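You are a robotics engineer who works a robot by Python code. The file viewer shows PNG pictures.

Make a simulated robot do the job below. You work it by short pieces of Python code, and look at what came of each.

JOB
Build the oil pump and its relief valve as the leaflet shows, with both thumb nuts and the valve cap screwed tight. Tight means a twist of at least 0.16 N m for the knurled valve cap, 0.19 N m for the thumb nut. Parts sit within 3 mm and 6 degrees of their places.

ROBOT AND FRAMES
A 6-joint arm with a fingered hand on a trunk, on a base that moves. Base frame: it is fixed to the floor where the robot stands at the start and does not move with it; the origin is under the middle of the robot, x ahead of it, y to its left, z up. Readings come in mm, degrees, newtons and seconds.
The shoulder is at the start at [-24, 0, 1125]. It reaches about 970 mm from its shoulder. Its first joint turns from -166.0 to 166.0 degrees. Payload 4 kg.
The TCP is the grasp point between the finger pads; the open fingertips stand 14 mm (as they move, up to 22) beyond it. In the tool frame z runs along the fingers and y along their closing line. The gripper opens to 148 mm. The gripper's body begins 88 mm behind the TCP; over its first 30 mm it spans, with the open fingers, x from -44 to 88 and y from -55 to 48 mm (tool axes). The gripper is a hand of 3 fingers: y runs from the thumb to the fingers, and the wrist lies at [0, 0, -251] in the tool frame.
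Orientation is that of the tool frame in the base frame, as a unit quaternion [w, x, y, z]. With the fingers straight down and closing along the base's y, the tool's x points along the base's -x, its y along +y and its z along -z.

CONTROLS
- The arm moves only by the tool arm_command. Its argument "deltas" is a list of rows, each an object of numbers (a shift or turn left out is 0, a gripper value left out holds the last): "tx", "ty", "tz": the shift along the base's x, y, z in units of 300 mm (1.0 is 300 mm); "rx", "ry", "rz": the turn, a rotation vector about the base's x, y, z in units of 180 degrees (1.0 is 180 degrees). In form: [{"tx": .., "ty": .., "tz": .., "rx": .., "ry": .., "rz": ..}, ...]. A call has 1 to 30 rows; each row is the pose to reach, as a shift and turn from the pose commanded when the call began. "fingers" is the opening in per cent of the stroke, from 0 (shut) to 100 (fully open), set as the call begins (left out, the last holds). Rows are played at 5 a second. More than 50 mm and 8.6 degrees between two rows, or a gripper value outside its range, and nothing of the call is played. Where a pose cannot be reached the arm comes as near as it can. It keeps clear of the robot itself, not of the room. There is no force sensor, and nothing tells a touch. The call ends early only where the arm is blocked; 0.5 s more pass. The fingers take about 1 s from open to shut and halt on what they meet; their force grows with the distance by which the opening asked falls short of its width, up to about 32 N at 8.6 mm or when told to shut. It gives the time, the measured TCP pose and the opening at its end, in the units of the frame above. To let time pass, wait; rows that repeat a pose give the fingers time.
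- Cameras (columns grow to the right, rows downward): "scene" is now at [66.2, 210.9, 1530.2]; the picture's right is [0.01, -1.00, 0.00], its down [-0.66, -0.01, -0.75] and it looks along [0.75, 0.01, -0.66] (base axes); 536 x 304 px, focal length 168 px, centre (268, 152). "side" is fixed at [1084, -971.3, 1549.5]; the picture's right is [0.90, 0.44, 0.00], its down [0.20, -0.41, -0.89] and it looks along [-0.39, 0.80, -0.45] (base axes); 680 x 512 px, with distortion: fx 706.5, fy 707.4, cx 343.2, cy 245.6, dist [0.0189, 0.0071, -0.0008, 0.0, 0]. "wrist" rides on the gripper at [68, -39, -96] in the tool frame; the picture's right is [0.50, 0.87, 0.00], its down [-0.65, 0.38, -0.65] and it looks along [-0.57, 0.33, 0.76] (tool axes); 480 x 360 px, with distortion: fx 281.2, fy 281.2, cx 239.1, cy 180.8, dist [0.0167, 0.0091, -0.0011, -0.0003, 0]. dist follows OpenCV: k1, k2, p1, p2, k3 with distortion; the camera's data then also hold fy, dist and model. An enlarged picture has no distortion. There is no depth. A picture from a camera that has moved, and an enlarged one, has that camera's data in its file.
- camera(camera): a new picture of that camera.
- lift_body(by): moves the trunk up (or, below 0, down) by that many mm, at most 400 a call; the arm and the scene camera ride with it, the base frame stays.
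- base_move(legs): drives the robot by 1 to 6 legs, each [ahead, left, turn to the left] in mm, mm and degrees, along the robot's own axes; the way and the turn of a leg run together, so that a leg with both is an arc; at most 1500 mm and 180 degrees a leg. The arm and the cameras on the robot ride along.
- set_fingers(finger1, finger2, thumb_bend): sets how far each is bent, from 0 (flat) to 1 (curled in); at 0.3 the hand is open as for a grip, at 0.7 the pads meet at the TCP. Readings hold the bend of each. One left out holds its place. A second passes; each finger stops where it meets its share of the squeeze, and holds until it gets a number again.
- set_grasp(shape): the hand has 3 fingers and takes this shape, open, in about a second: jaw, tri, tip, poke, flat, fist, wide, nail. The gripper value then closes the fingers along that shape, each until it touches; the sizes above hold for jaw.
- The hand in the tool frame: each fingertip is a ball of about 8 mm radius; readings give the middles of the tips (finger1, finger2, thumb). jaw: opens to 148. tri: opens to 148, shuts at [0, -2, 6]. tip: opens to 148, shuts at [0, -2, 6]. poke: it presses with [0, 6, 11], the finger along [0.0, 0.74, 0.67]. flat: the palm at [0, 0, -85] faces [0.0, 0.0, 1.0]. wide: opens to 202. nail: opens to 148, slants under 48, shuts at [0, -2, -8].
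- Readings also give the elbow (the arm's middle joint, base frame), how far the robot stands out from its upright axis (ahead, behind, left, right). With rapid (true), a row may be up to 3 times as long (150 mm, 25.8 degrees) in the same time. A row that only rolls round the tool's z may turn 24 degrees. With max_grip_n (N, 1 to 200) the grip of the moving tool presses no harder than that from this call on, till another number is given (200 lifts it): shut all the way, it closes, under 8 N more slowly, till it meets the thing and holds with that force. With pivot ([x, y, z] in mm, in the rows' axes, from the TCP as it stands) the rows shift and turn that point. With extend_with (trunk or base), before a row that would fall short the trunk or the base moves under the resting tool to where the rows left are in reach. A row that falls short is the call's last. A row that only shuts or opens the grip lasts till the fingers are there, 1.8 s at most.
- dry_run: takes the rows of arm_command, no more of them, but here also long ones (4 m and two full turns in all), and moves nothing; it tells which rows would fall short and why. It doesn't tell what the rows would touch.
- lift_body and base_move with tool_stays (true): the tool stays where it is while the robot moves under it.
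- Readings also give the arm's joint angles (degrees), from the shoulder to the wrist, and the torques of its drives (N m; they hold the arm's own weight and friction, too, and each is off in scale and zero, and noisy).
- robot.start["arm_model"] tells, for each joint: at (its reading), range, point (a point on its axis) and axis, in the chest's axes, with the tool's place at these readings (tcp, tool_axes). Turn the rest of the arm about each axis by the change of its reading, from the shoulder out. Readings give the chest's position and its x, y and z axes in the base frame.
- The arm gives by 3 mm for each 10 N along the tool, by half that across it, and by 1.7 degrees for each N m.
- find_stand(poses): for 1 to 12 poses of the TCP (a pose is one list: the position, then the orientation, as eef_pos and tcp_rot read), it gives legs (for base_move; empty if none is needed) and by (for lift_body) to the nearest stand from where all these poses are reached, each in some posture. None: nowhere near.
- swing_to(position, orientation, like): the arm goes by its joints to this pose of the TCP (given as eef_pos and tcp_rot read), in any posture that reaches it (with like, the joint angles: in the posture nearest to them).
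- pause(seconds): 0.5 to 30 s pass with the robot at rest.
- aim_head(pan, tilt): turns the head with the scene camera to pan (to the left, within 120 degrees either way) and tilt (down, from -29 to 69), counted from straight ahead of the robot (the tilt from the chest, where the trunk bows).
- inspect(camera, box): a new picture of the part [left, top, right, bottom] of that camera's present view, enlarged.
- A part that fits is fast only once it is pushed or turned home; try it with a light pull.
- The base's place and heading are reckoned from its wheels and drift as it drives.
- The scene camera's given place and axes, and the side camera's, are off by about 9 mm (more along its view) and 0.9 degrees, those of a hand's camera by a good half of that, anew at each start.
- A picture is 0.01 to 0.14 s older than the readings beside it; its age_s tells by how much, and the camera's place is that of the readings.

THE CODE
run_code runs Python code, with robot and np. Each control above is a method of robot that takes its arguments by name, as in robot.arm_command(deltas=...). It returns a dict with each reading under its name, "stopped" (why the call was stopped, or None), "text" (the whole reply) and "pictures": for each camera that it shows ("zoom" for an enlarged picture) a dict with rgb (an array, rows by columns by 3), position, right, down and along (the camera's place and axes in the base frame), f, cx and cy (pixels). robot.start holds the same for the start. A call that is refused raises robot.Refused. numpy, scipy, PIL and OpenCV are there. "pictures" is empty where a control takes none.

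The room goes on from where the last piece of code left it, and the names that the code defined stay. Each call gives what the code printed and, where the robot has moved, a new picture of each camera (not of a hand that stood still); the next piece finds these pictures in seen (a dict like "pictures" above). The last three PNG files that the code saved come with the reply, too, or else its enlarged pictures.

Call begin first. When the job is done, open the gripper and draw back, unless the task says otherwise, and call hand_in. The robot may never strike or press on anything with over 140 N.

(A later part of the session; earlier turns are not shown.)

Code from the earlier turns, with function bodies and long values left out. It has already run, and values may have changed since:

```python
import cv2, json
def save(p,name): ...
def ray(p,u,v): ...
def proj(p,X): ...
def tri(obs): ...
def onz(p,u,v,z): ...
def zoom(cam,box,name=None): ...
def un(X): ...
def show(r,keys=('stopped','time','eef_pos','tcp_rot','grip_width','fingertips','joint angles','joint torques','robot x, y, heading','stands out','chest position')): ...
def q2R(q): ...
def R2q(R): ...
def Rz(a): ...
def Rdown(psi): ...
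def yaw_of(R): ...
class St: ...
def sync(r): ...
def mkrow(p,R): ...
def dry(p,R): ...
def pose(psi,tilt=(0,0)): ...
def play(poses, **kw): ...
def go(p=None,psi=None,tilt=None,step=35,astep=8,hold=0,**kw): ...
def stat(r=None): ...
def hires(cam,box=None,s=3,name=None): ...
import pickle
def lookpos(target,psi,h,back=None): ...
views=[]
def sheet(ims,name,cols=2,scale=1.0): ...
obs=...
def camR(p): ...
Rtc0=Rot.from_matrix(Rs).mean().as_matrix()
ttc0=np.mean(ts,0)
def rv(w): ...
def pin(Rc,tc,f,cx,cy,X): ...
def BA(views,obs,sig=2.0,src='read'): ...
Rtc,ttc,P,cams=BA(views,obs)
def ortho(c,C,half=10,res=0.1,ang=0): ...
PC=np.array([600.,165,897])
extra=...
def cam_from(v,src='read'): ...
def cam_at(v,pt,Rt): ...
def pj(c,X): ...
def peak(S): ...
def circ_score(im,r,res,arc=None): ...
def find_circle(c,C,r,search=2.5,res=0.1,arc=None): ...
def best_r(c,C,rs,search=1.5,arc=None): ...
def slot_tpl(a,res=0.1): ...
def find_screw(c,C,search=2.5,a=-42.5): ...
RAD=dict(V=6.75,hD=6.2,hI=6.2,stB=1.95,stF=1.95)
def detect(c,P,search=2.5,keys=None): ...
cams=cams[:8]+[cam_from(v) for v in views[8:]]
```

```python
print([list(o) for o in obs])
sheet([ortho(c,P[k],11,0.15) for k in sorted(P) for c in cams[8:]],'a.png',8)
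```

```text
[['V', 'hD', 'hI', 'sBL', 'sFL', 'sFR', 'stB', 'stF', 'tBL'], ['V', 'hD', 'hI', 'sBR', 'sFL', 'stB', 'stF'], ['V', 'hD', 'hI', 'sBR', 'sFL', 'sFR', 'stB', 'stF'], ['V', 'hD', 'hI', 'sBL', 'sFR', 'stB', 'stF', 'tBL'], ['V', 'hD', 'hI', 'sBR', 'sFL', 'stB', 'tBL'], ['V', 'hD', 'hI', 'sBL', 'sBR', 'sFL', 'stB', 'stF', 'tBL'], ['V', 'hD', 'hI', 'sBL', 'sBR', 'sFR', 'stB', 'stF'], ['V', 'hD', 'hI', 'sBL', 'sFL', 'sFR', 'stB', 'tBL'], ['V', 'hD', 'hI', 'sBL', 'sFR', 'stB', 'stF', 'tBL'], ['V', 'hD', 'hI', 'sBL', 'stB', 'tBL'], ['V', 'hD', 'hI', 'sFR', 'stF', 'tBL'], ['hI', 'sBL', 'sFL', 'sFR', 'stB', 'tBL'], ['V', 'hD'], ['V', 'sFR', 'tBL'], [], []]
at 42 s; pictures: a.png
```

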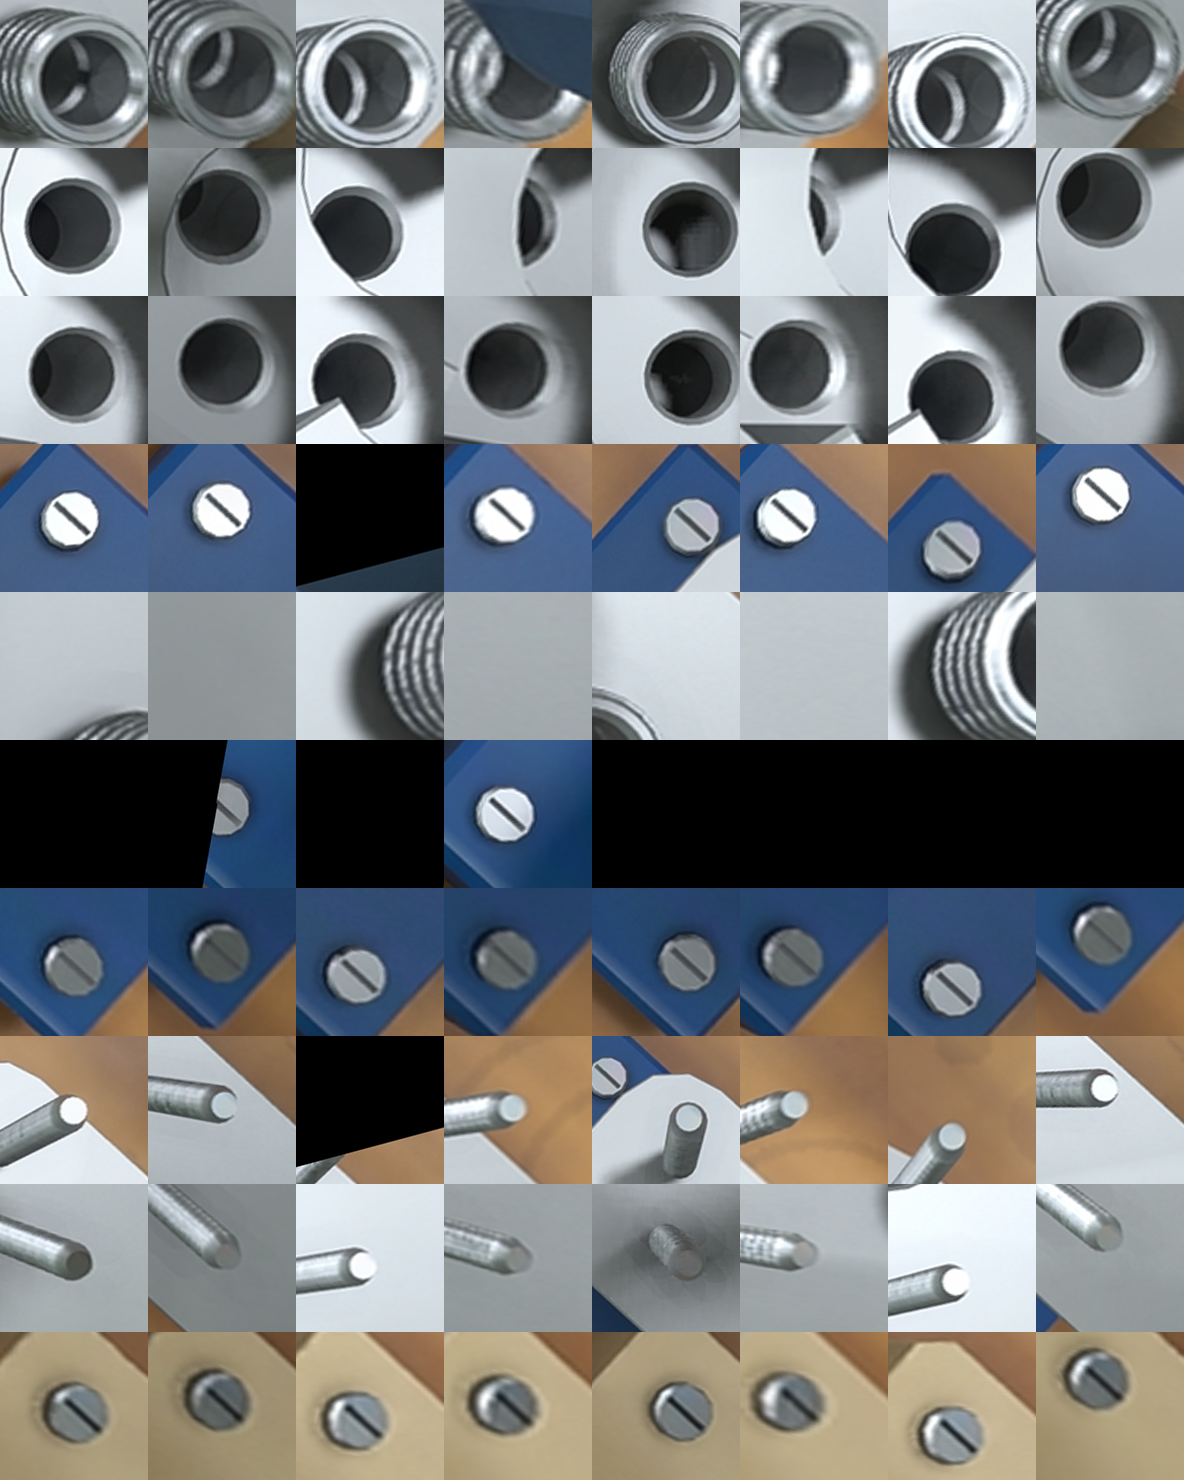

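```python
for it,s in enumerate([6.0,2.0,1.0]):
    obs=[detect(c,P,s) for c in cams]
    print([len(o) for o in obs])
    Rtc,ttc,P,cams=BA(views,obs,sig=0.7)
for c,o in zip(cams,obs): print({k:round(float(np.linalg.norm(pj(c,P[k])-o[k])),1) for k in o})
for k in P: print(k,P[k])
_=BA(views,obs,sig=0.7,src='cmd')
for k in P: print(k,_[2][k])
```

```text
[9, 7, 8, 8, 7, 9, 8, 8, 8, 6, 6, 6, 7, 6, 8, 7]
cost 23.51016924848065 he rot [-0.21 -0.06  0.45] t [-1.32 -1.55  7.46] sd [0.06 0.07 0.2 ] [0.85 0.74 1.75]
[[ 0.02 -0.   -0.   -0.99 -0.24  0.05]
 [-0.04 -0.03  0.    0.53 -0.05 -0.2 ]
 [ 0.03  0.01  0.02  0.11 -0.54  0.27]
 [-0.01 -0.   -0.05 -0.8   0.12 -0.26]
 [ 0.01 -0.02 -0.09 -0.94 -0.15  0.29]
 [ 0.06  0.02  0.04 -0.09  0.67 -0.6 ]
 [-0.1   0.01 -0.08 -0.8  -0.72 -0.42]
 [-0.01 -0.03  0.04  0.1   0.51  0.99]
 [ 0.01  0.03 -0.01  0.5   0.06 -0.63]
 [-0.05 -0.01  0.06 -0.41 -1.53 -0.4 ]
 [ 0.08  0.01  0.01  0.97  0.17 -0.44]
 [-0.03 -0.04  0.    0.09  0.18  0.23]
 [ 0.02  0.01  0.08  0.09  1.27  0.75]
 [-0.04 -0.   -0.06 -0.45 -0.34 -0.24]
 [ 0.04  0.01  0.04  1.63  0.4   0.31]
 [-0.    0.01 -0.05  0.97 -0.08  0.62]]
[9, 7, 8, 8, 7, 9, 8, 8, 8, 6, 6, 6, 7, 6, 8, 7]
cost 24.092788646626254 he rot [-0.21 -0.07  0.45] t [-1.31 -1.55  7.5 ] sd [0.06 0.07 0.2 ] [0.85 0.74 1.75]
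[[ 0.02 -0.01  0.   -1.01 -0.24  0.05]
 [-0.03 -0.03  0.01  0.54 -0.06 -0.19]
 [ 0.02  0.01  0.02  0.12 -0.54  0.29]
 [ 0.   -0.   -0.05 -0.81  0.12 -0.23]
 [-0.   -0.02 -0.09 -0.93 -0.16  0.23]
 [ 0.06  0.02  0.04 -0.1   0.69 -0.56]
 [-0.1   0.01 -0.08 -0.8  -0.71 -0.4 ]
 [-0.01 -0.03  0.04  0.12  0.51  0.97]
 [ 0.01  0.03 -0.01  0.49  0.06 -0.6 ]
 [-0.05 -0.01  0.05 -0.37 -1.53 -0.43]
 [ 0.1   0.02  0.01  0.99  0.16 -0.5 ]
 [-0.03 -0.03  0.01  0.1   0.2   0.25]
 [ 0.01 -0.    0.07  0.06  1.29  0.69]
 [-0.04 -0.   -0.05 -0.48 -0.34 -0.19]
 [ 0.03  0.    0.04  1.63  0.41  0.29]
 [-0.    0.01 -0.05  0.95 -0.07  0.63]]
[9, 7, 8, 8, 7, 9, 8, 8, 8, 6, 6, 6, 7, 6, 8, 7]
cost 17.00675119175674 he rot [-0.21 -0.06  0.44] t [-1.28 -1.61  7.37] sd [0.06 0.07 0.2 ] [0.85 0.74 1.75]
[[ 0.02 -0.    0.   -1.02 -0.24  0.08]
 [-0.03 -0.03  0.01  0.54 -0.05 -0.21]
 [ 0.02  0.02  0.03  0.11 -0.57  0.35]
 [-0.   -0.   -0.06 -0.81  0.12 -0.25]
 [ 0.   -0.02 -0.09 -0.93 -0.15  0.25]
 [ 0.06  0.02  0.03 -0.1   0.68 -0.59]
 [-0.1   0.01 -0.08 -0.79 -0.7  -0.4 ]
 [-0.01 -0.03  0.05  0.13  0.51  0.97]
 [ 0.01  0.03 -0.01  0.5   0.06 -0.61]
 [-0.04  0.    0.06 -0.43 -1.49 -0.35]
 [ 0.08  0.01  0.01  0.99  0.14 -0.48]
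 [-0.03 -0.03  0.    0.12  0.18  0.18]
 [ 0.02  0.01  0.08  0.08  1.28  0.73]
 [-0.04 -0.   -0.05 -0.48 -0.35 -0.2 ]
 [ 0.04 -0.    0.03  1.65  0.44  0.25]
 [-0.01  0.   -0.06  0.96 -0.06  0.62]]
{'V': 0.1, 'hD': 0.1, 'hI': 0.1, 'sBL': 0.3, 'sFL': 0.2, 'sFR': 0.0, 'stB': 0.1, 'stF': 0.1, 'tBL': 0.1}
{'V': 0.2, 'hD': 0.1, 'hI': 0.3, 'sBR': 0.0, 'sFL': 0.1, 'stB': 0.1, 'stF': 0.0}
{'V': 0.3, 'hD': 0.3, 'hI': 0.2, 'sBR': 0.1, 'sFL': 0.3, 'sFR': 0.3, 'stB': 0.1, 'stF': 0.2}
{'V': 0.1, 'hD': 0.1, 'hI': 0.1, 'sBL': 0.1, 'sFR': 0.2, 'stB': 0.0, 'stF': 0.2, 'tBL': 0.2}
{'V': 0.1, 'hD': 0.1, 'hI': 0.1, 'sBR': 0.2, 'sFL': 0.2, 'stB': 0.1, 'tBL': 0.1}
{'V': 0.1, 'hD': 0.2, 'hI': 0.1, 'sBL': 0.1, 'sBR': 0.2, 'sFL': 0.1, 'stB': 0.2, 'stF': 0.0, 'tBL': 0.1}
{'V': 0.1, 'hD': 0.2, 'hI': 0.1, 'sBL': 0.3, 'sBR': 0.1, 'sFR': 0.1, 'stB': 0.2, 'stF': 0.1}
{'V': 0.1, 'hD': 0.2, 'hI': 0.1, 'sBL': 0.2, 'sFL': 0.2, 'sFR': 0.1, 'stB': 0.2, 'tBL': 0.1}
{'V': 0.2, 'hD': 0.0, 'hI': 0.2, 'sBL': 0.1, 'sFR': 0.0, 'stB': 0.2, 'stF': 0.1, 'tBL': 0.2}
{'V': 0.1, 'hD': 0.1, 'hI': 0.1, 'sBL': 0.1, 'stB': 0.1, 'tBL': 0.3}
{'V': 0.1, 'hD': 0.1, 'hI': 0.2, 'sFR': 0.4, 'stF': 0.2, 'tBL': 0.2}
{'hI': 0.1, 'sBL': 0.3, 'sFL': 0.1, 'sFR': 0.1, 'stB': 0.2, 'tBL': 0.0}
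{'V': 0.1, 'hD': 0.1, 'hI': 0.1, 'sBL': 0.3, 'sFR': 0.2, 'stB': 0.1, 'tBL': 0.1}
{'V': 0.1, 'hI': 0.2, 'sBL': 0.1, 'sFR': 0.1, 'stB': 0.1, 'tBL': 0.2}
{'V': 0.1, 'hD': 0.2, 'hI': 0.1, 'sBL': 0.0, 'sFR': 0.1, 'stB': 0.0, 'stF': 0.3, 'tBL': 0.2}
{'V': 0.1, 'hD': 0.0, 'hI': 0.0, 'sBL': 0.1, 'sFR': 0.2, 'stB': 0.3, 'tBL': 0.0}
V [654.73 133.22 895.72]
hD [575.11 188.05 865.8 ]
hI [598.33 166.49 865.82]
sBL [565.88 263.32 832.91]
sBR [699.82 139.18 832.87]
sFL [489.15 180.73 832.87]
sFR [623.08  56.49 832.83]
stB [577.06 227.03 909.75]
stF [596.33 127.5  909.71]
tBL [738.95  74.14 840.75]
cost 27.80397831441121 he rot [-0.23 -0.17  0.31] t [-1.28 -2.04  6.43] sd [0.06 0.07 0.21] [0.9  0.69 1.71]
[[ 0.05 -0.09 -0.01  0.65 -0.45 -0.12]
 [ 0.05  0.06  0.04  0.03  0.79 -0.31]
 [-0.12 -0.01 -0.02 -0.05 -0.25 -0.82]
 [-0.23 -0.02 -0.08  0.98  0.16  0.12]
 [-0.09 -0.03  0.16 -0.55 -0.01  0.57]
 [ 0.11  0.04  0.06 -0.3  -0.36  0.25]
 [-0.01 -0.11 -0.03  0.91 -0.07 -0.98]
 [ 0.06  0.03  0.05 -0.34 -0.06  0.5 ]
 [-0.07  0.01 -0.   -1.75 -0.73  1.42]
 [-0.12 -0.04 -0.12 -0.67  0.12  1.27]
 [ 0.06 -0.   -0.07  0.06  0.81 -0.14]
 [-0.12 -0.12 -0.1  -0.24  0.49  1.08]
 [ 0.16  0.07  0.03  0.06  0.21 -1.87]
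 [-0.    0.01  0.03  0.58 -0.32 -0.66]
 [-0.03  0.06  0.07  0.38  0.02  0.37]
 [ 0.17  0.01 -0.03 -0.13 -0.11 -0.93]]
V [653.77 134.62 897.25]
hD [573.91 189.22 867.52]
hI [597.2  167.73 867.49]
sBL [564.39 264.42 834.74]
sBR [698.75 140.74 834.41]
sFL [487.94 181.65 834.69]
sFR [622.26  57.8  834.41]
stB [575.79 228.19 911.48]
stF [595.36 128.68 911.34]
tBL [738.12  75.82 842.16]
at 42 s; pictures: none, as the robot has not moved
```

```python
Rtc,ttc,P,cams=BA(views,obs,sig=0.4)
pa=np.degrees(np.arctan2(*((P['sFR']-P['sFL'])+(P['sBR']-P['sBL']))[[1,0]])); print('pump angle',pa)
Uh=np.array([np.cos(np.radians(pa)),np.sin(np.radians(pa)),0]); Nh=np.array([-Uh[1],Uh[0],0]); O=(P['hD']+P['hI'])/2
for k in P: print(k,np.array([(P[k]-O)@Uh,(P[k]-O)@Nh,P[k][2]]))
def multi_circle(cs,C,r,search=2.0,arc=None):
    ob=[]
    for c in cs:
        X,s=find_circle(c,C,r,search,arc=arc); ob.append((c,*pj(c,X)))
    return tri(ob)
for z in (886,887,888,889):
    print(z,multi_circle([cams[i] for i in (0,1,3,4,5,6,8,12)],np.r_[P['hD'][:2],z],20,3))
sheet([ortho(cams[i],np.r_[O[:2],887.5],50,0.16,pa) for i in (3,5,12,1)],'a.png',2)
TC=np.array([790.,-60,850])
tviews=[]
for psi,hh,tc in [(-40,110,(700,10,850)),(20,110,(740,-30,850)),(80,110,(740,-30,850)),(-130,110,(740,-30,850)),(-130,110,(820,-110,850)),(-40,110,(820,-110,850)),(30,110,(820,-110,850))]:
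    go(lookpos(tc,psi,hh)+[0,0,25],psi=psi,hold=2); stat()
    tviews.append(hires('wrist',[40,0,440,300],3))
sheet(tviews[:4],'b.png',2,0.6); sheet(tviews[4:],'c.png',2,0.6)
```

```text
cost 21.245433678073244 he rot [-0.21 -0.07  0.43] t [-1.34 -1.58  7.42] sd [0.05 0.05 0.17] [0.81 0.69 1.73]
[[ 0.03 -0.02  0.01 -1.06 -0.29  0.1 ]
 [-0.04 -0.03  0.01  0.54 -0.03 -0.2 ]
 [ 0.04  0.02  0.03  0.11 -0.59  0.33]
 [-0.01 -0.02 -0.07 -0.84  0.14 -0.23]
 [ 0.01 -0.04 -0.11 -0.97 -0.16  0.3 ]
 [ 0.07  0.02  0.02 -0.11  0.66 -0.58]
 [-0.12  0.01 -0.1  -0.82 -0.7  -0.43]
 [-0.02 -0.01  0.05  0.13  0.53  1.05]
 [ 0.01  0.04 -0.01  0.53  0.08 -0.61]
 [-0.04 -0.01  0.08 -0.46 -1.56 -0.38]
 [ 0.12  0.    0.02  1.08  0.1  -0.59]
 [-0.05 -0.04 -0.    0.15  0.21  0.17]
 [ 0.02  0.03  0.09  0.06  1.28  0.79]
 [-0.04 -0.02 -0.06 -0.49 -0.33 -0.23]
 [ 0.04  0.01  0.04  1.69  0.45  0.26]
 [-0.02  0.02 -0.06  1.   -0.05  0.65]]
pump angle -42.83379098544029
V [ 79.76  13.93 895.82]
hD [-15.84   0.01 865.91]
hI [ 15.84  -0.01 865.94]
sBL [-73.74  48.89 833.04]
sBR [108.74  48.92 833.05]
sFL [-73.86 -63.76 832.97]
sFR [108.7  -63.8  833.01]
stB [-40.9   29.9  909.82]
stF [ 40.86 -29.94 909.79]
tBL [181.57  27.86 840.95]
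886 (array([574.89, 188.4 , 888.91]), array([0.18, 0.47, 0.11, 0.52, 0.16, 0.09, 0.06, 0.14]))
887 (array([574.84, 188.26, 889.  ]), array([0.08, 0.28, 0.23, 0.19, 0.03, 0.04, 0.17, 0.12]))
888 (array([574.96, 188.18, 889.01]), array([0.09, 0.19, 0.2 , 0.08, 0.07, 0.03, 0.17, 0.06]))
889 (array([575.01, 188.09, 888.86]), array([0.02, 0.03, 0.01, 0.03, 0.02, 0.01, 0.03, 0.03]))
t 43.5 cmd [621.17  23.9  985.  ] psi -40.0 err [ 2.03 -2.9  -0.6 ] rot [ 0.22 -0.08  0.01] w 148.1 
   j [1.3, 17.1, 0.0, 109.7, 0.2, 45.5, -4.7] tq [0.48, -16.69, 0.13, -5.49, 0.01, 0.08, 0.05] 
   tips [[71.2, 40.3, 5.8], [-70.9, 41.0, 5.6], [1.0, -81.8, 5.7]]
t 45.7 cmd [688.54 -91.32 985.  ] psi 20.0 err [ 1.56 -0.68  0.  ] rot [-0.21 -0.15  0.04] w 148.1 
   j [18.4, 15.7, 0.0, 112.7, 3.3, 44.3, -83.9] tq [0.28, -15.29, 0.31, -5.22, -0.07, -0.06, 0.05] 
   tips [[71.2, 40.3, 5.8], [-70.9, 41.0, 5.6], [1.0, -81.8, 5.7]]
t 47.8 cmd [ 767.38 -105.22  985.  ] psi 80.0 err [ 0.82 -0.88 -0.6 ] rot [0.01 0.16 0.18] w 148.1 
   j [24.2, 24.0, 0.0, 98.9, 4.1, 50.4, -150.0] tq [0.77, -18.73, -0.07, -5.6, -0.07, -0.11, 0.07] 
   tips [[71.2, 40.3, 5.8], [-70.9, 41.0, 5.6], [1.0, -81.8, 5.7]]
t 54.1 cmd [753.9   48.83 985.  ] psi -130.0 err [ 2.3  -0.83 -0.7 ] rot [-0.06 -0.15  0.05] w 148.1 
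   j [9.0, 32.5, 0.0, 82.3, 1.2, 57.7, 77.2] tq [0.0, -21.2, 0.14, -6.25, 0.1, -0.09, -0.01] 
   tips [[71.2, 40.3, 5.8], [-70.9, 41.0, 5.6], [1.0, -81.8, 5.7]]
t 55.7 cmd [833.9  -31.17 985.  ] psi -130.0 err [ 1.7  -0.43 -3.2 ] rot [-0.21 -0.1   0.16] w 148.1 
   j [20.1, 36.6, 0.0, 75.7, 2.9, 60.6, 65.3] tq [1.03, -22.62, 0.11, -6.48, -0.02, 0.03, 0.05] 
   tips [[71.2, 40.3, 5.8], [-70.9, 41.0, 5.6], [1.0, -81.8, 5.7]]
t 58.5 cmd [741.17 -96.1  985.  ] psi -40.0 err [ 1.23 -0.6  -2.2 ] rot [0.25 0.03 0.12] w 148.1 
   j [22.0, 21.3, 0.0, 103.6, 3.9, 48.1, -27.6] tq [0.53, -17.25, 0.11, -6.21, -0.04, 0.09, 0.04] 
   tips [[71.2, 40.3, 5.8], [-70.9, 41.0, 5.6], [1.0, -81.8, 5.7]]
t 60.9 cmd [ 779.98 -179.33  985.  ] psi 30.0 err [-1.38 -1.77 -0.7 ] rot [ 0.17 -0.19  0.13] w 148.1 
   j [33.0, 22.6, 0.0, 102.2, 5.7, 48.7, -109.8] tq [0.77, -17.9, 0.17, -5.57, -0.08, -0.08, 0.04] 
   tips [[71.2, 40.3, 5.8], [-70.9, 41.0, 5.6], [1.0, -81.8, 5.7]]
at 61 s; pictures: scene, wrist, side, a.png, b.png, c.png
```

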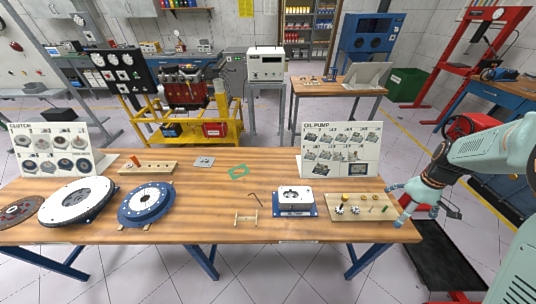

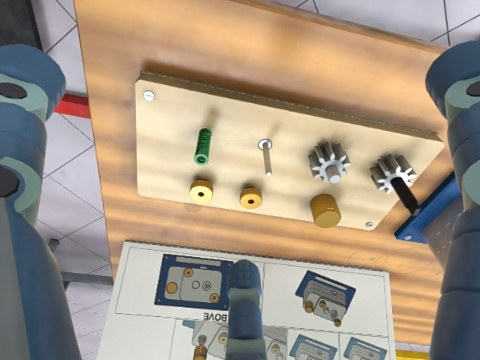

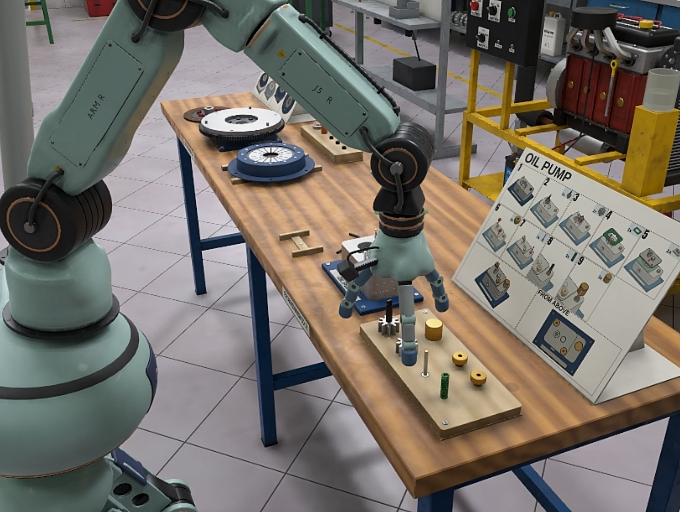

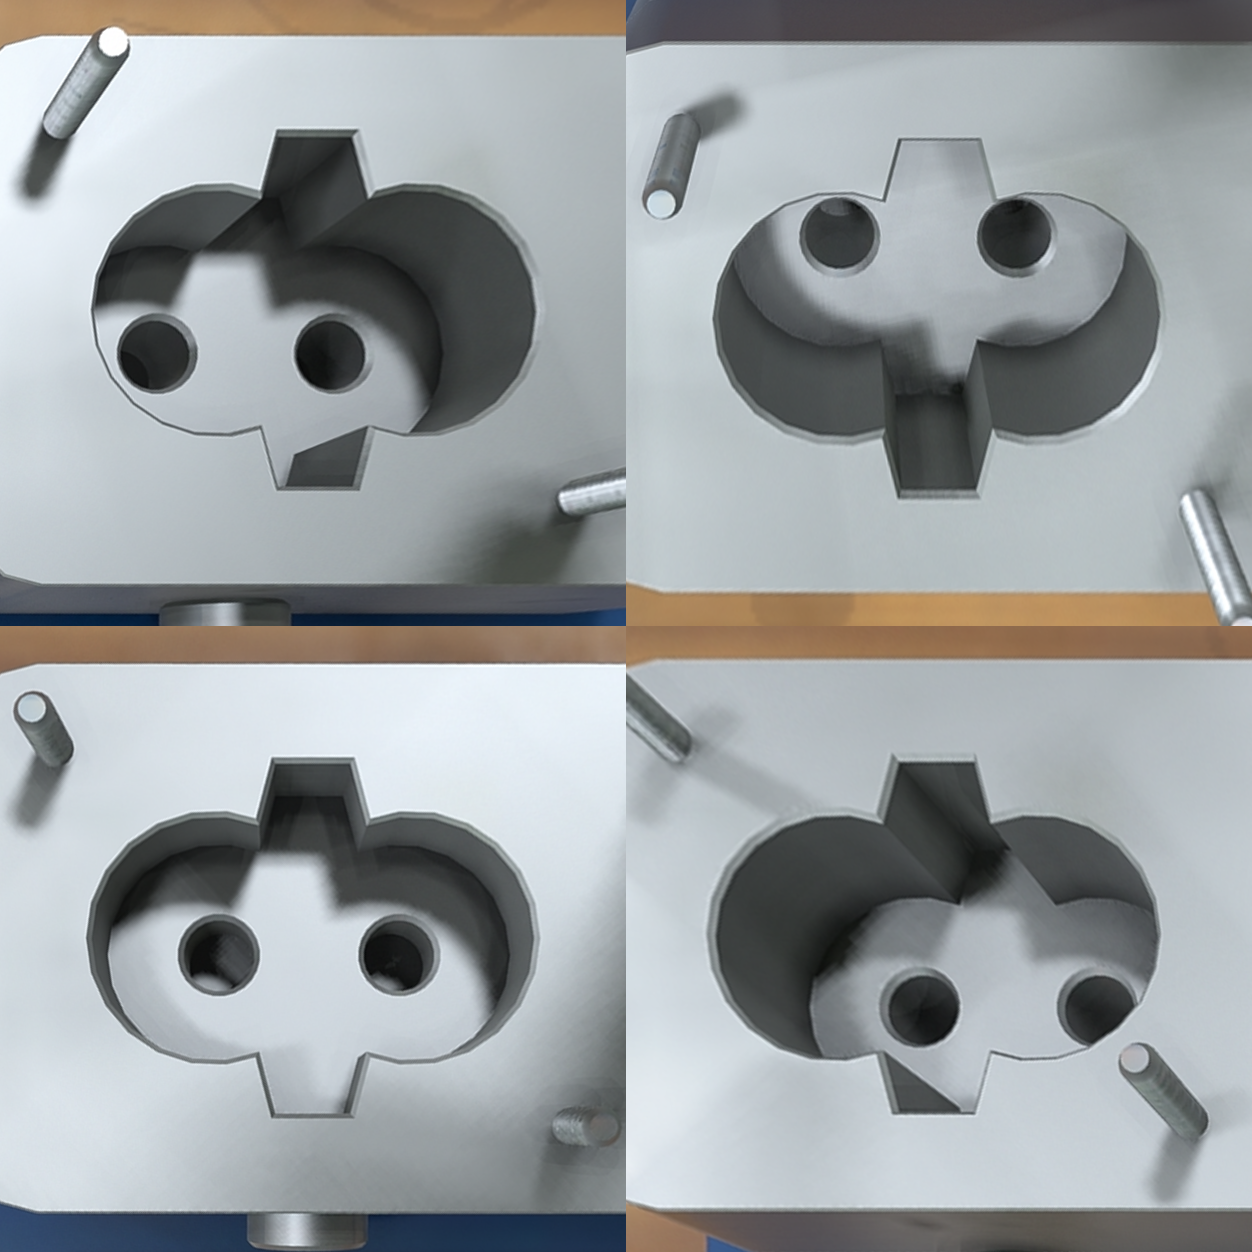

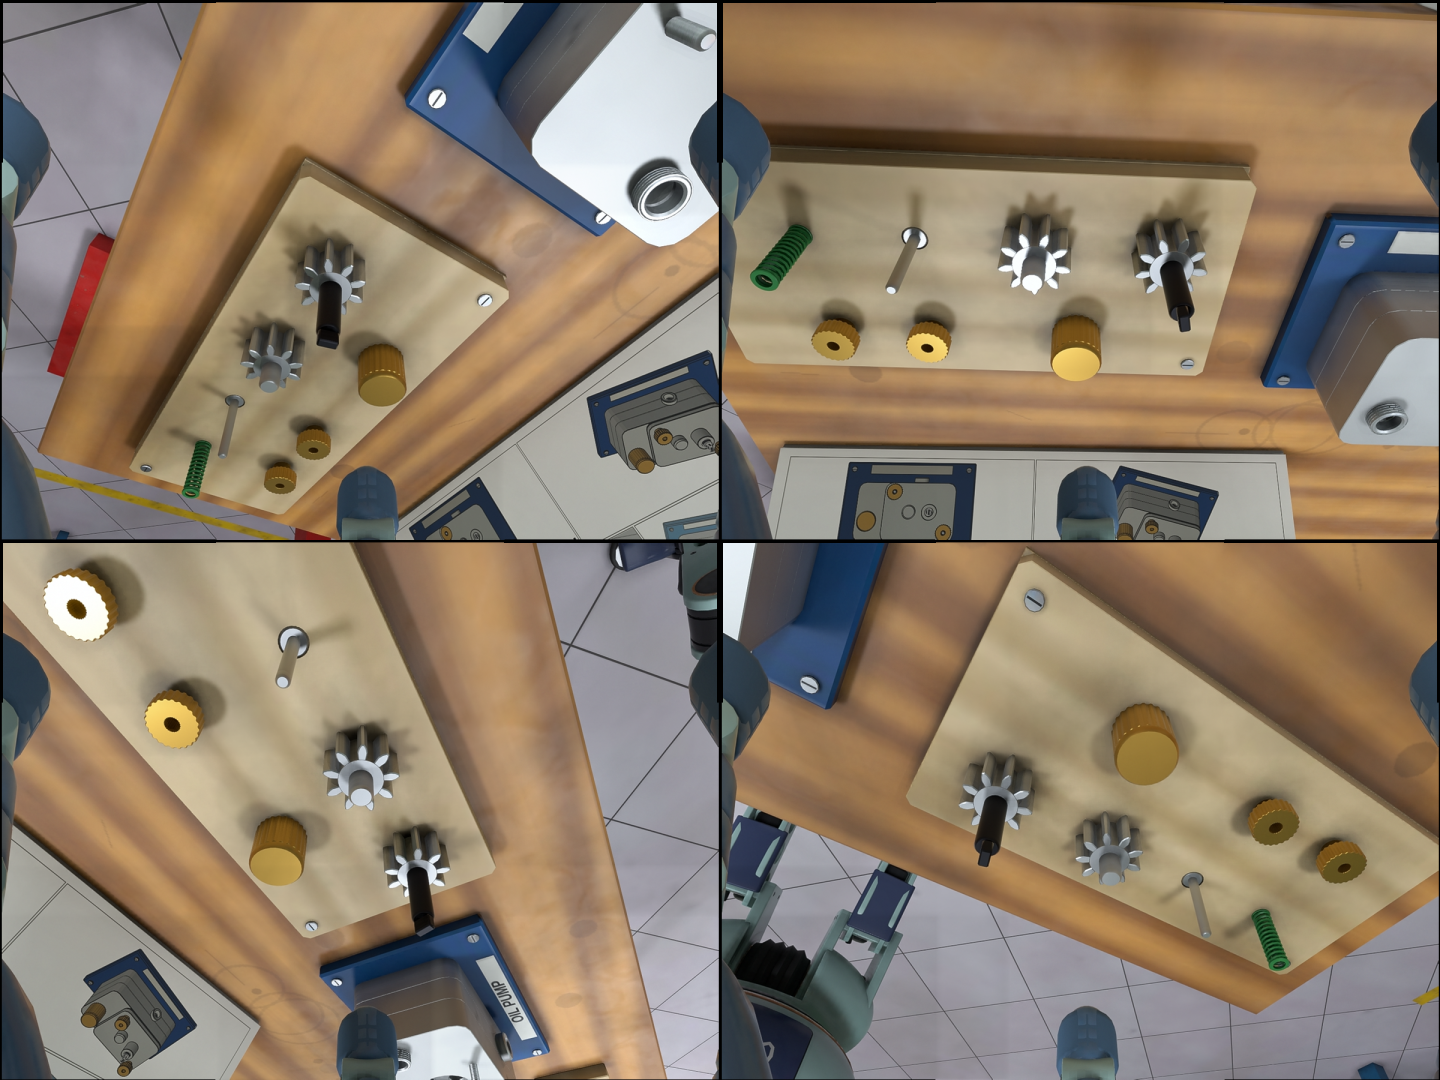

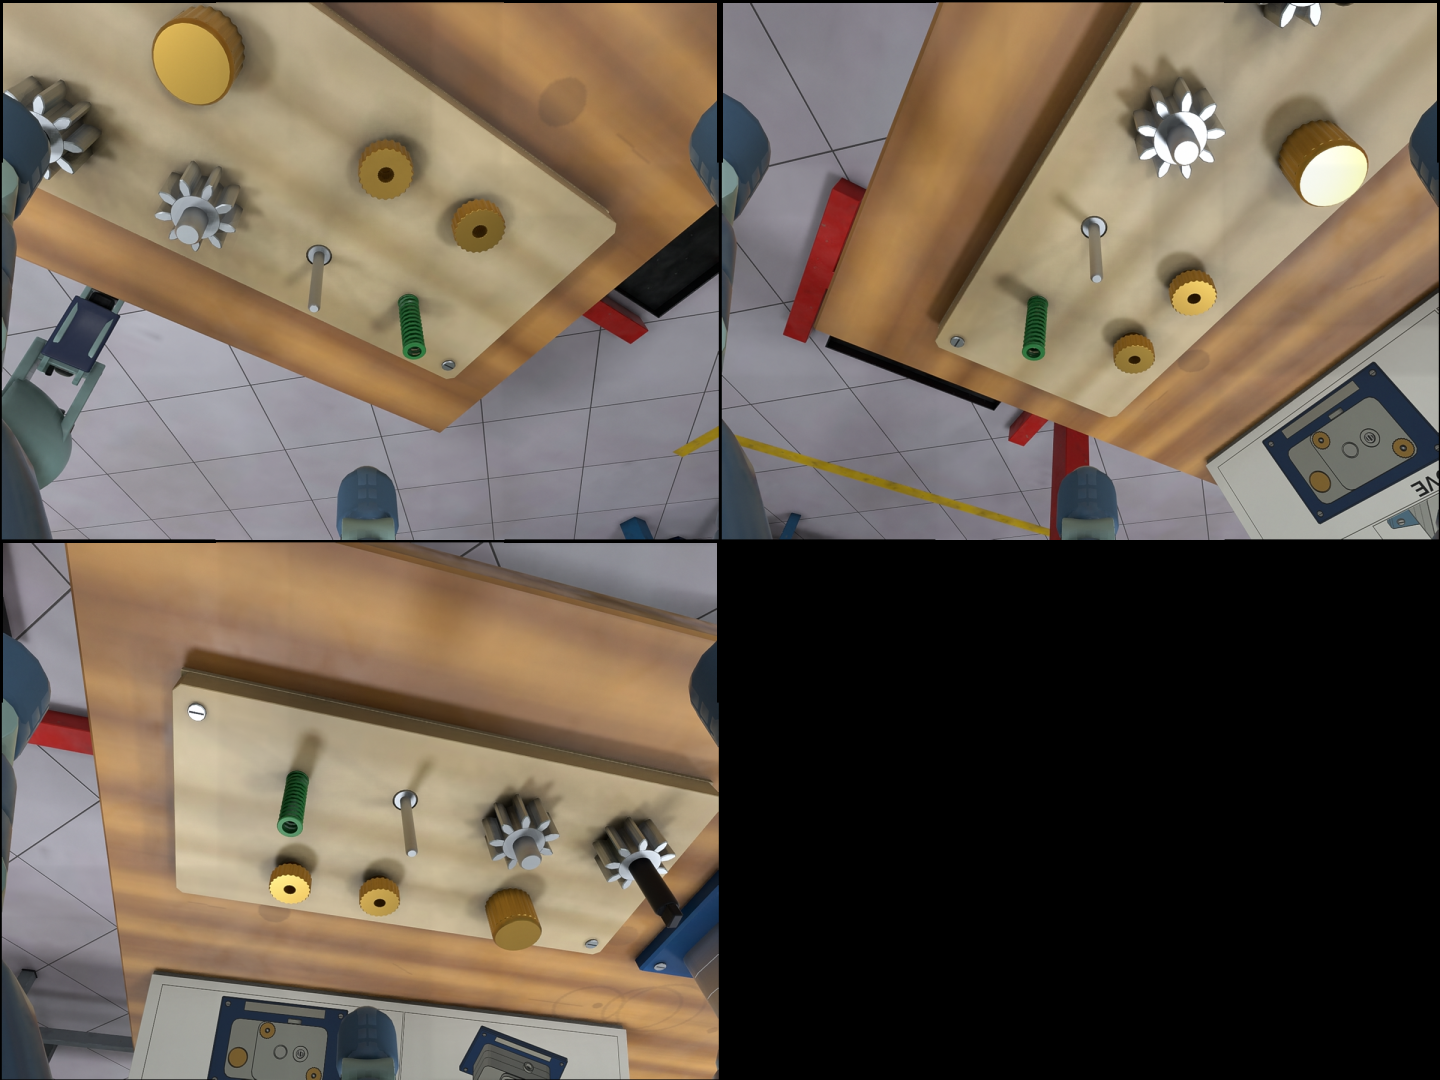

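```python
tclk=[dict(n1=(313,450),n2=(279,485),pl=(222,455),sp=(190,493),id=(268,386),cap=(382,388),tFR=(146,468),dr=(327,344)),
dict(n1=(207,348),n2=(113,346),pl=(171,290),sp=(45,279),id=(312,284),cap=(356,364),dr=(465,325)),
dict(n1=(172,184),n2=(76,69),pl=(283,142),id=(361,256),cap=(276,325),dr=(424,391)),
dict(n1=(555,287),n2=(624,328),pl=(486,393),sp=(560,423),id=(390,337),cap=(427,218),dr=(264,321)),
dict(n1=(386,174),n2=(480,231),pl=(314,308),sp=(415,351),id=(187,235),cap=(191,62),tFR=(448,365)),
dict(n1=(474,298),n2=(414,359),pl=(377,278),sp=(313,352),id=(466,153),cap=(613,175),tFR=(237,341)),
dict(n1=(379,362),n2=(289,349),pl=(412,313),sp=(290,286),id=(531,322),cap=(517,394),tFR=(197,172),dr=(673,382))]
tcams=[cam_from(v) for v in tviews]
tobs=[{k:np.array(v)/0.6+0.33 for k,v in c.items()} for c in tclk]
for c,o in zip(tcams,tobs): o.update(detect(c,P,4))
Rtc_,ttc_,Pall,call=BA(views+tviews,obs+tobs,sig=0.8)
for k in Pall: print(k,Pall[k])
tcams=call[16:]
sheet([ortho(c,Pall[k],16,0.16) for k in ['dr','id','cap','n1','n2','pl','sp'] for c in tcams],'a.png',7)
```

```text
cost 60.865312430481886 he rot [-0.28 -0.09  0.32] t [-1.13 -2.32  6.95] sd [0.05 0.06 0.1 ] [0.41 0.38 1.31]
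[[-0.   -0.02  0.01 -0.97 -0.2   0.06]
 [-0.05 -0.07  0.    0.49 -0.11 -0.19]
 [ 0.02 -0.02  0.03  0.19 -0.68  0.38]
 [-0.    0.01 -0.05 -0.65  0.16 -0.26]
 [ 0.01  0.02 -0.09 -0.69 -0.19  0.24]
 [ 0.1   0.03  0.02  0.11  0.53 -0.55]
 [-0.05 -0.01 -0.09 -0.62 -0.89 -0.32]
 [-0.01 -0.01  0.04  0.09  0.47  1.  ]
 [ 0.01  0.03 -0.01  0.63  0.12 -0.57]
 [-0.05  0.01  0.05 -0.45 -1.27 -0.31]
 [ 0.07  0.01  0.01  1.21 -0.   -0.49]
 [-0.04 -0.03  0.    0.02  0.07  0.1 ]
 [-0.    0.01  0.1   0.19  1.42  0.74]
 [-0.02 -0.   -0.06 -0.39 -0.34 -0.15]
 [ 0.04  0.01  0.05  1.75  0.52  0.36]
 [-0.02 -0.02 -0.06  1.03 -0.02  0.63]
 [ 0.15  0.16  0.07 -0.42  0.85  0.44]
 [ 0.04  0.05  0.04 -0.52  0.21 -0.79]
 [-0.03  0.02 -0.03  0.33 -0.13  0.06]
 [-0.09  0.02 -0.12 -0.51  0.29 -0.17]
 [-0.05 -0.06 -0.04 -0.28 -1.53 -0.42]
 [-0.02 -0.16  0.06 -0.13  0.11  0.34]
 [ 0.04 -0.03  0.01  1.31 -0.06  0.13]]
V [655.05 133.23 895.86]
cap [777.71   6.71 865.33]
dr [700.39  -9.26 903.01]
hD [575.12 188.05 865.86]
hI [598.45 166.47 865.89]
id [751.77 -56.92 875.1 ]
n1 [842.3  -53.32 856.53]
n2 [883.06 -90.26 856.75]
pl [ 799.5  -100.72  884.21]
sBL [565.74 263.48 832.94]
sBR [700.24 139.26 832.88]
sFL [488.99 180.52 832.88]
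sFR [623.51  56.29 832.8 ]
sp [ 843.77 -141.71  880.03]
stB [576.98 227.11 909.89]
stF [596.51 127.36 909.84]
tBL [739.49  74.3  840.97]
tFR [ 863.51 -198.07  839.82]
at 61 s; pictures: a.png
```

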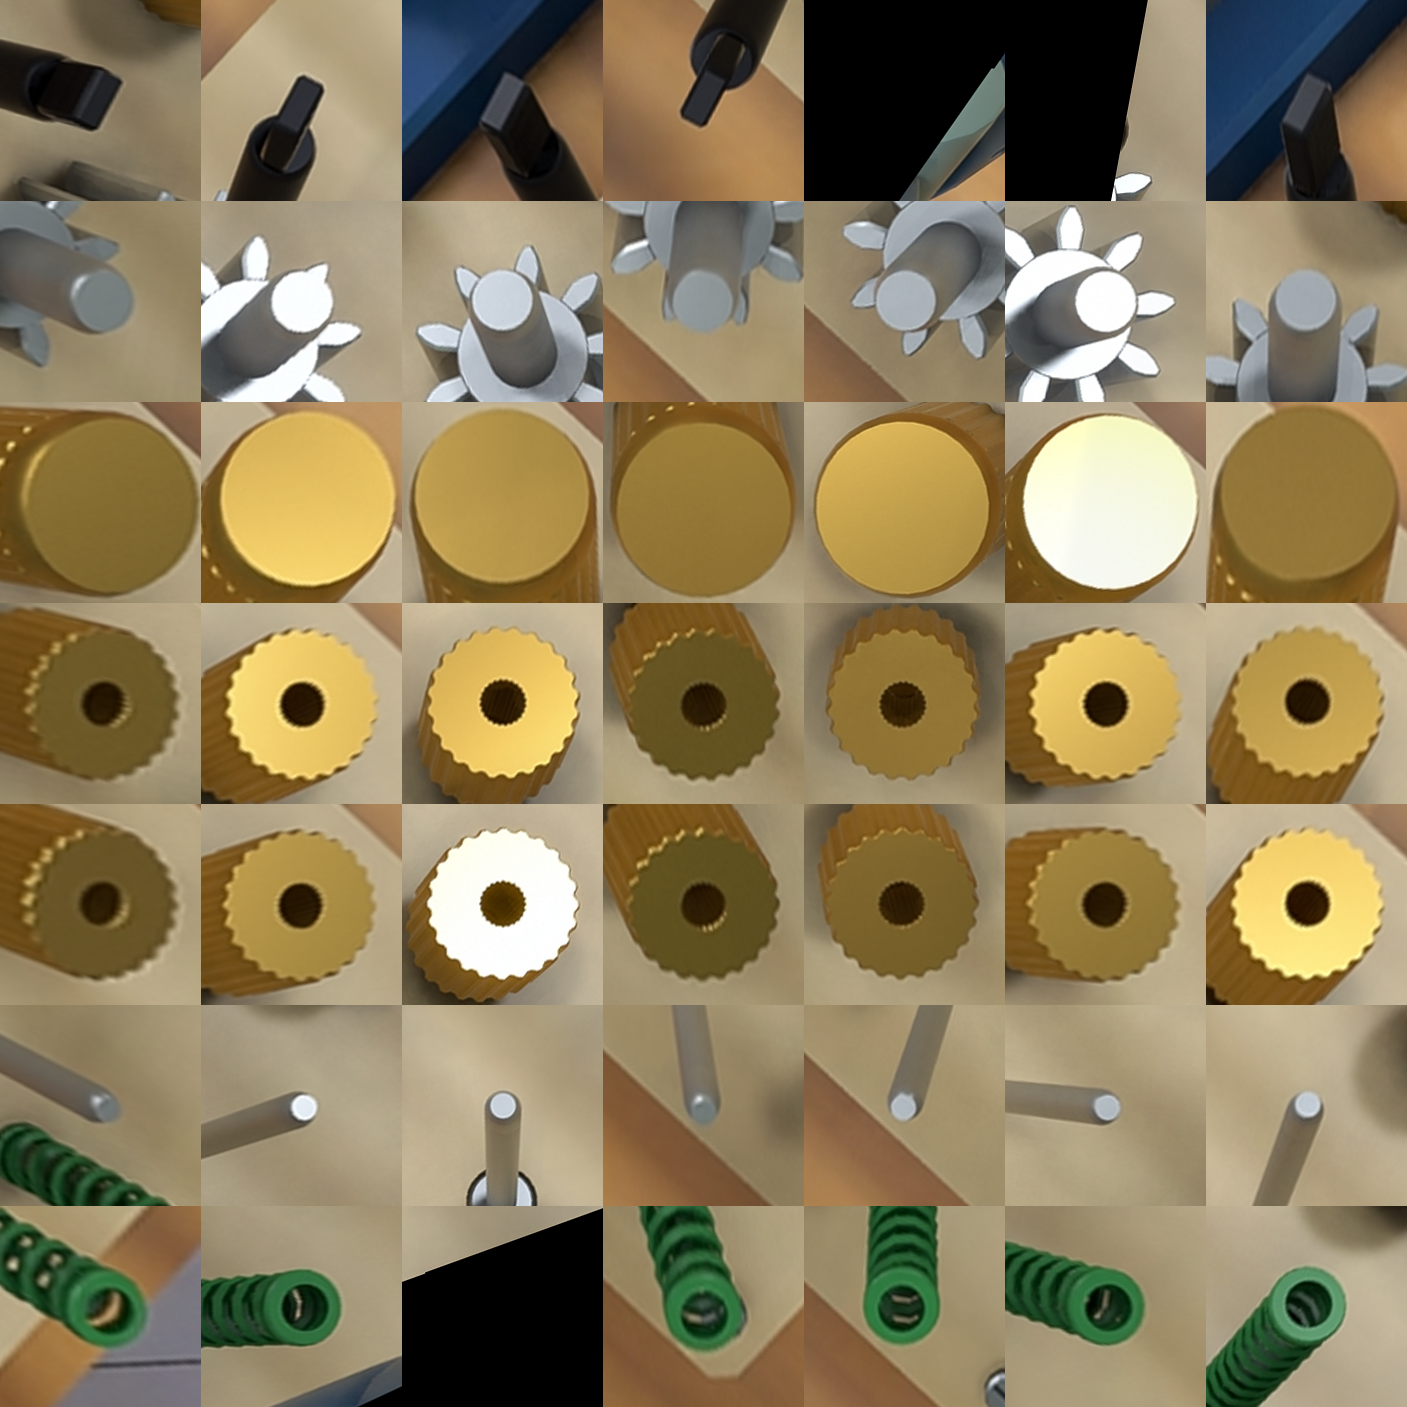

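```python
RAD.update(id=4.85,cap=13.9,n1=3.6,n2=3.6,pl=1.95,sp=3.85)
P=Pall; cams=call
for it,s in enumerate([2.0,1.0]):
    keys=[k for k in P if k!='dr']
    tobs=[detect(c,P,s,keys) for c in cams[16:]]
    print([list(o) for o in tobs])
    dr=P['dr']
    Rtc,ttc,P,cams=BA(views+tviews,obs+tobs,sig=0.4); P['dr']=dr
for c,o in zip(cams[16:],tobs): print({k:round(float(np.linalg.norm(pj(c,P[k])-o[k])),1) for k in o})
for k in P: print(k,P[k])
tcams=cams[16:]
def elev(c,C,hw=25,zlo=830,zhi=910,res=0.12,grid=True):
    d=np.array(C)-c['position']; d[2]=0; d/=np.linalg.norm(d); e=np.array([d[1],-d[0],0])
    a=np.arange(-hw,hw+1e-6,res); z=np.arange(zhi,zlo-1e-6,-res); aa,zz=np.meshgrid(a,z)
    X=np.stack([C[0]+aa*e[0],C[1]+aa*e[1],zz],-1).reshape(-1,3)
    uv=pj(c,X).reshape(len(z),len(a),2).astype(np.float32)
    im=cv2.remap(c['rgb'],uv[...,0],uv[...,1],cv2.INTER_CUBIC).copy()
    if grid:
        for zv in range(int(np.ceil(zlo/5)*5),int(zhi)+1,5):
            y=int(round((zhi-zv)/res)); cv2.line(im,(0,y),(14,y),(255,0,0),1); cv2.putText(im,str(zv),(16,y+4),0,0.35,(255,0,0),1)
        for av in range(-int(hw//5*5),int(hw)+1,5):
            x=int(round((av+hw)/res)); cv2.line(im,(x,0),(x,16 if av==0 else 8),(255,0,0),1); cv2.line(im,(x,im.shape[0]),(x,im.shape[0]-(16 if av==0 else 8)),(255,0,0),1)
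    return im
sheet([elev(tcams[4],P[k],20,res=0.15) for k in ['id','n2','pl','sp']]+[elev(tcams[3],P['dr'],20,res=0.15)]+[elev(tcams[0],P[k],20,res=0.15) for k in ['id','cap','n2','pl','sp']],'a.png',5)
zoom('side',[365,290,455,360],'b.png'); zoom('side',[410,340,500,410],'c.png')
```

```text
[['V', 'n1', 'n2', 'sBR', 'sFR', 'sp', 'stF', 'tBL'], ['V', 'cap', 'id', 'n1', 'n2', 'pl', 'sBR', 'sFR', 'sp', 'tBL'], ['cap', 'id', 'n1', 'n2', 'pl', 'sBR', 'sFL', 'tBL'], ['cap', 'id', 'n1', 'n2', 'sFR', 'sp', 'tBL'], ['cap', 'id', 'n1', 'n2', 'pl', 'sp', 'tFR'], ['cap', 'id', 'n1', 'n2', 'pl', 'sp', 'tFR'], ['cap', 'id', 'n1', 'n2', 'pl', 'sBR', 'sp', 'tBL', 'tFR']]
cost 31.606523195649878 he rot [-0.25 -0.06  0.35] t [-1.13 -2.1   6.7 ] sd [0.04 0.04 0.09] [0.37 0.35 1.28]
[[ 0.02 -0.03  0.02 -0.96 -0.29  0.01]
 [-0.07 -0.07 -0.    0.58 -0.07 -0.25]
 [ 0.04 -0.01  0.02  0.26 -0.74  0.36]
 [-0.02 -0.01 -0.06 -0.69  0.17 -0.31]
 [ 0.01 -0.01 -0.11 -0.74 -0.15  0.23]
 [ 0.1   0.03  0.01  0.14  0.57 -0.63]
 [-0.08 -0.   -0.11 -0.59 -0.82 -0.44]
 [-0.03 -0.01  0.05  0.06  0.57  1.2 ]
 [-0.01  0.04 -0.    0.72  0.1  -0.64]
 [-0.06 -0.01  0.08 -0.44 -1.3  -0.38]
 [ 0.1   0.    0.03  1.3  -0.12 -0.67]
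 [-0.06 -0.04  0.   -0.06  0.17  0.11]
 [-0.01  0.03  0.11  0.22  1.4   0.72]
 [-0.03 -0.03 -0.06 -0.39 -0.35 -0.2 ]
 [ 0.03  0.03  0.06  1.89  0.55  0.31]
 [-0.04 -0.   -0.06  1.11 -0.06  0.65]
 [ 0.21  0.09  0.07 -0.72  0.58  0.25]
 [ 0.05  0.01  0.04 -0.58  0.39 -0.94]
 [-0.04  0.06 -0.05  0.27 -0.08 -0.11]
 [-0.01  0.   -0.09 -0.6   0.06 -0.06]
 [-0.03  0.01 -0.02 -0.01 -1.17  0.53]
 [ 0.   -0.09  0.06 -0.24  0.03  0.68]
 [ 0.04  0.03 -0.01  1.37  0.12 -0.14]]
[['V', 'cap', 'n1', 'n2', 'sBR', 'sFR', 'sp', 'stF', 'tBL', 'tFR'], ['V', 'cap', 'id', 'n1', 'n2', 'pl', 'sBR', 'sFR', 'sp', 'tBL'], ['cap', 'id', 'n1', 'n2', 'pl', 'sBR', 'sFL', 'tBL'], ['cap', 'id', 'n1', 'n2', 'sFR', 'sp', 'tBL'], ['cap', 'id', 'n1', 'n2', 'pl', 'sp', 'tFR'], ['cap', 'id', 'n1', 'n2', 'pl', 'sp', 'tFR'], ['cap', 'id', 'n1', 'n2', 'pl', 'sBR', 'sp', 'tBL', 'tFR']]
cost 31.851758755841246 he rot [-0.25 -0.06  0.35] t [-1.13 -2.11  6.7 ] sd [0.04 0.04 0.09] [0.37 0.35 1.28]
[[ 0.02 -0.03  0.02 -0.96 -0.29  0.  ]
 [-0.06 -0.07 -0.    0.58 -0.06 -0.26]
 [ 0.04 -0.02  0.02  0.26 -0.73  0.35]
 [-0.01 -0.01 -0.06 -0.68  0.17 -0.32]
 [ 0.02 -0.01 -0.11 -0.74 -0.15  0.23]
 [ 0.11  0.03  0.01  0.14  0.57 -0.64]
 [-0.07 -0.   -0.11 -0.6  -0.82 -0.44]
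 [-0.03 -0.01  0.05  0.06  0.57  1.19]
 [-0.01  0.04 -0.    0.72  0.1  -0.65]
 [-0.06 -0.01  0.08 -0.44 -1.3  -0.38]
 [ 0.1   0.    0.03  1.31 -0.13 -0.68]
 [-0.06 -0.04  0.   -0.05  0.17  0.1 ]
 [-0.01  0.03  0.11  0.22  1.4   0.71]
 [-0.03 -0.03 -0.06 -0.39 -0.35 -0.21]
 [ 0.03  0.03  0.06  1.89  0.55  0.31]
 [-0.04 -0.   -0.06  1.11 -0.06  0.65]
 [ 0.22  0.09  0.06 -0.73  0.58  0.24]
 [ 0.05  0.02  0.04 -0.58  0.4  -0.91]
 [-0.04  0.06 -0.05  0.26 -0.08 -0.09]
 [-0.01  0.   -0.08 -0.61  0.05 -0.05]
 [-0.05  0.02 -0.02  0.01 -1.09  0.57]
 [ 0.   -0.09  0.06 -0.25  0.04  0.73]
 [ 0.04  0.03 -0.01  1.36  0.09 -0.11]]
{'V': 0.2, 'cap': 0.3, 'n1': 0.1, 'n2': 0.1, 'sBR': 0.3, 'sFR': 0.1, 'sp': 0.1, 'stF': 0.1, 'tBL': 0.2, 'tFR': 0.2}
{'V': 0.1, 'cap': 0.1, 'id': 0.1, 'n1': 0.2, 'n2': 0.1, 'pl': 0.1, 'sBR': 0.1, 'sFR': 0.1, 'sp': 0.1, 'tBL': 0.1}
{'cap': 0.2, 'id': 0.1, 'n1': 0.1, 'n2': 0.0, 'pl': 0.1, 'sBR': 0.1, 'sFL': 0.1, 'tBL': 0.2}
{'cap': 0.2, 'id': 0.1, 'n1': 0.1, 'n2': 0.0, 'sFR': 0.1, 'sp': 0.1, 'tBL': 0.1}
{'cap': 0.1, 'id': 0.1, 'n1': 0.0, 'n2': 0.1, 'pl': 0.0, 'sp': 0.0, 'tFR': 0.1}
{'cap': 0.1, 'id': 0.1, 'n1': 0.1, 'n2': 0.1, 'pl': 0.1, 'sp': 0.0, 'tFR': 0.1}
{'cap': 0.2, 'id': 0.2, 'n1': 0.1, 'n2': 0.2, 'pl': 0.1, 'sBR': 0.1, 'sp': 0.1, 'tBL': 0.1, 'tFR': 0.1}
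V [655.08 133.22 895.95]
cap [777.66   6.27 867.02]
hD [575.19 188.08 865.9 ]
hI [598.51 166.48 865.94]
id [751.68 -56.86 875.33]
n1 [842.19 -53.44 856.81]
n2 [882.95 -90.33 856.77]
pl [ 799.41 -101.03  884.8 ]
sBL [565.83 263.55 832.92]
sBR [700.31 139.2  832.91]
sFL [489.   180.62 832.82]
sFR [623.47  56.27 832.92]
sp [ 843.49 -141.82  880.93]
stB [577.08 227.16 909.96]
stF [596.55 127.37 909.94]
tBL [739.51  74.21 840.98]
tFR [ 863.44 -198.42  840.91]
dr [700.39  -9.26 903.01]
at 61 s; pictures: a.png, b.png, c.png
```

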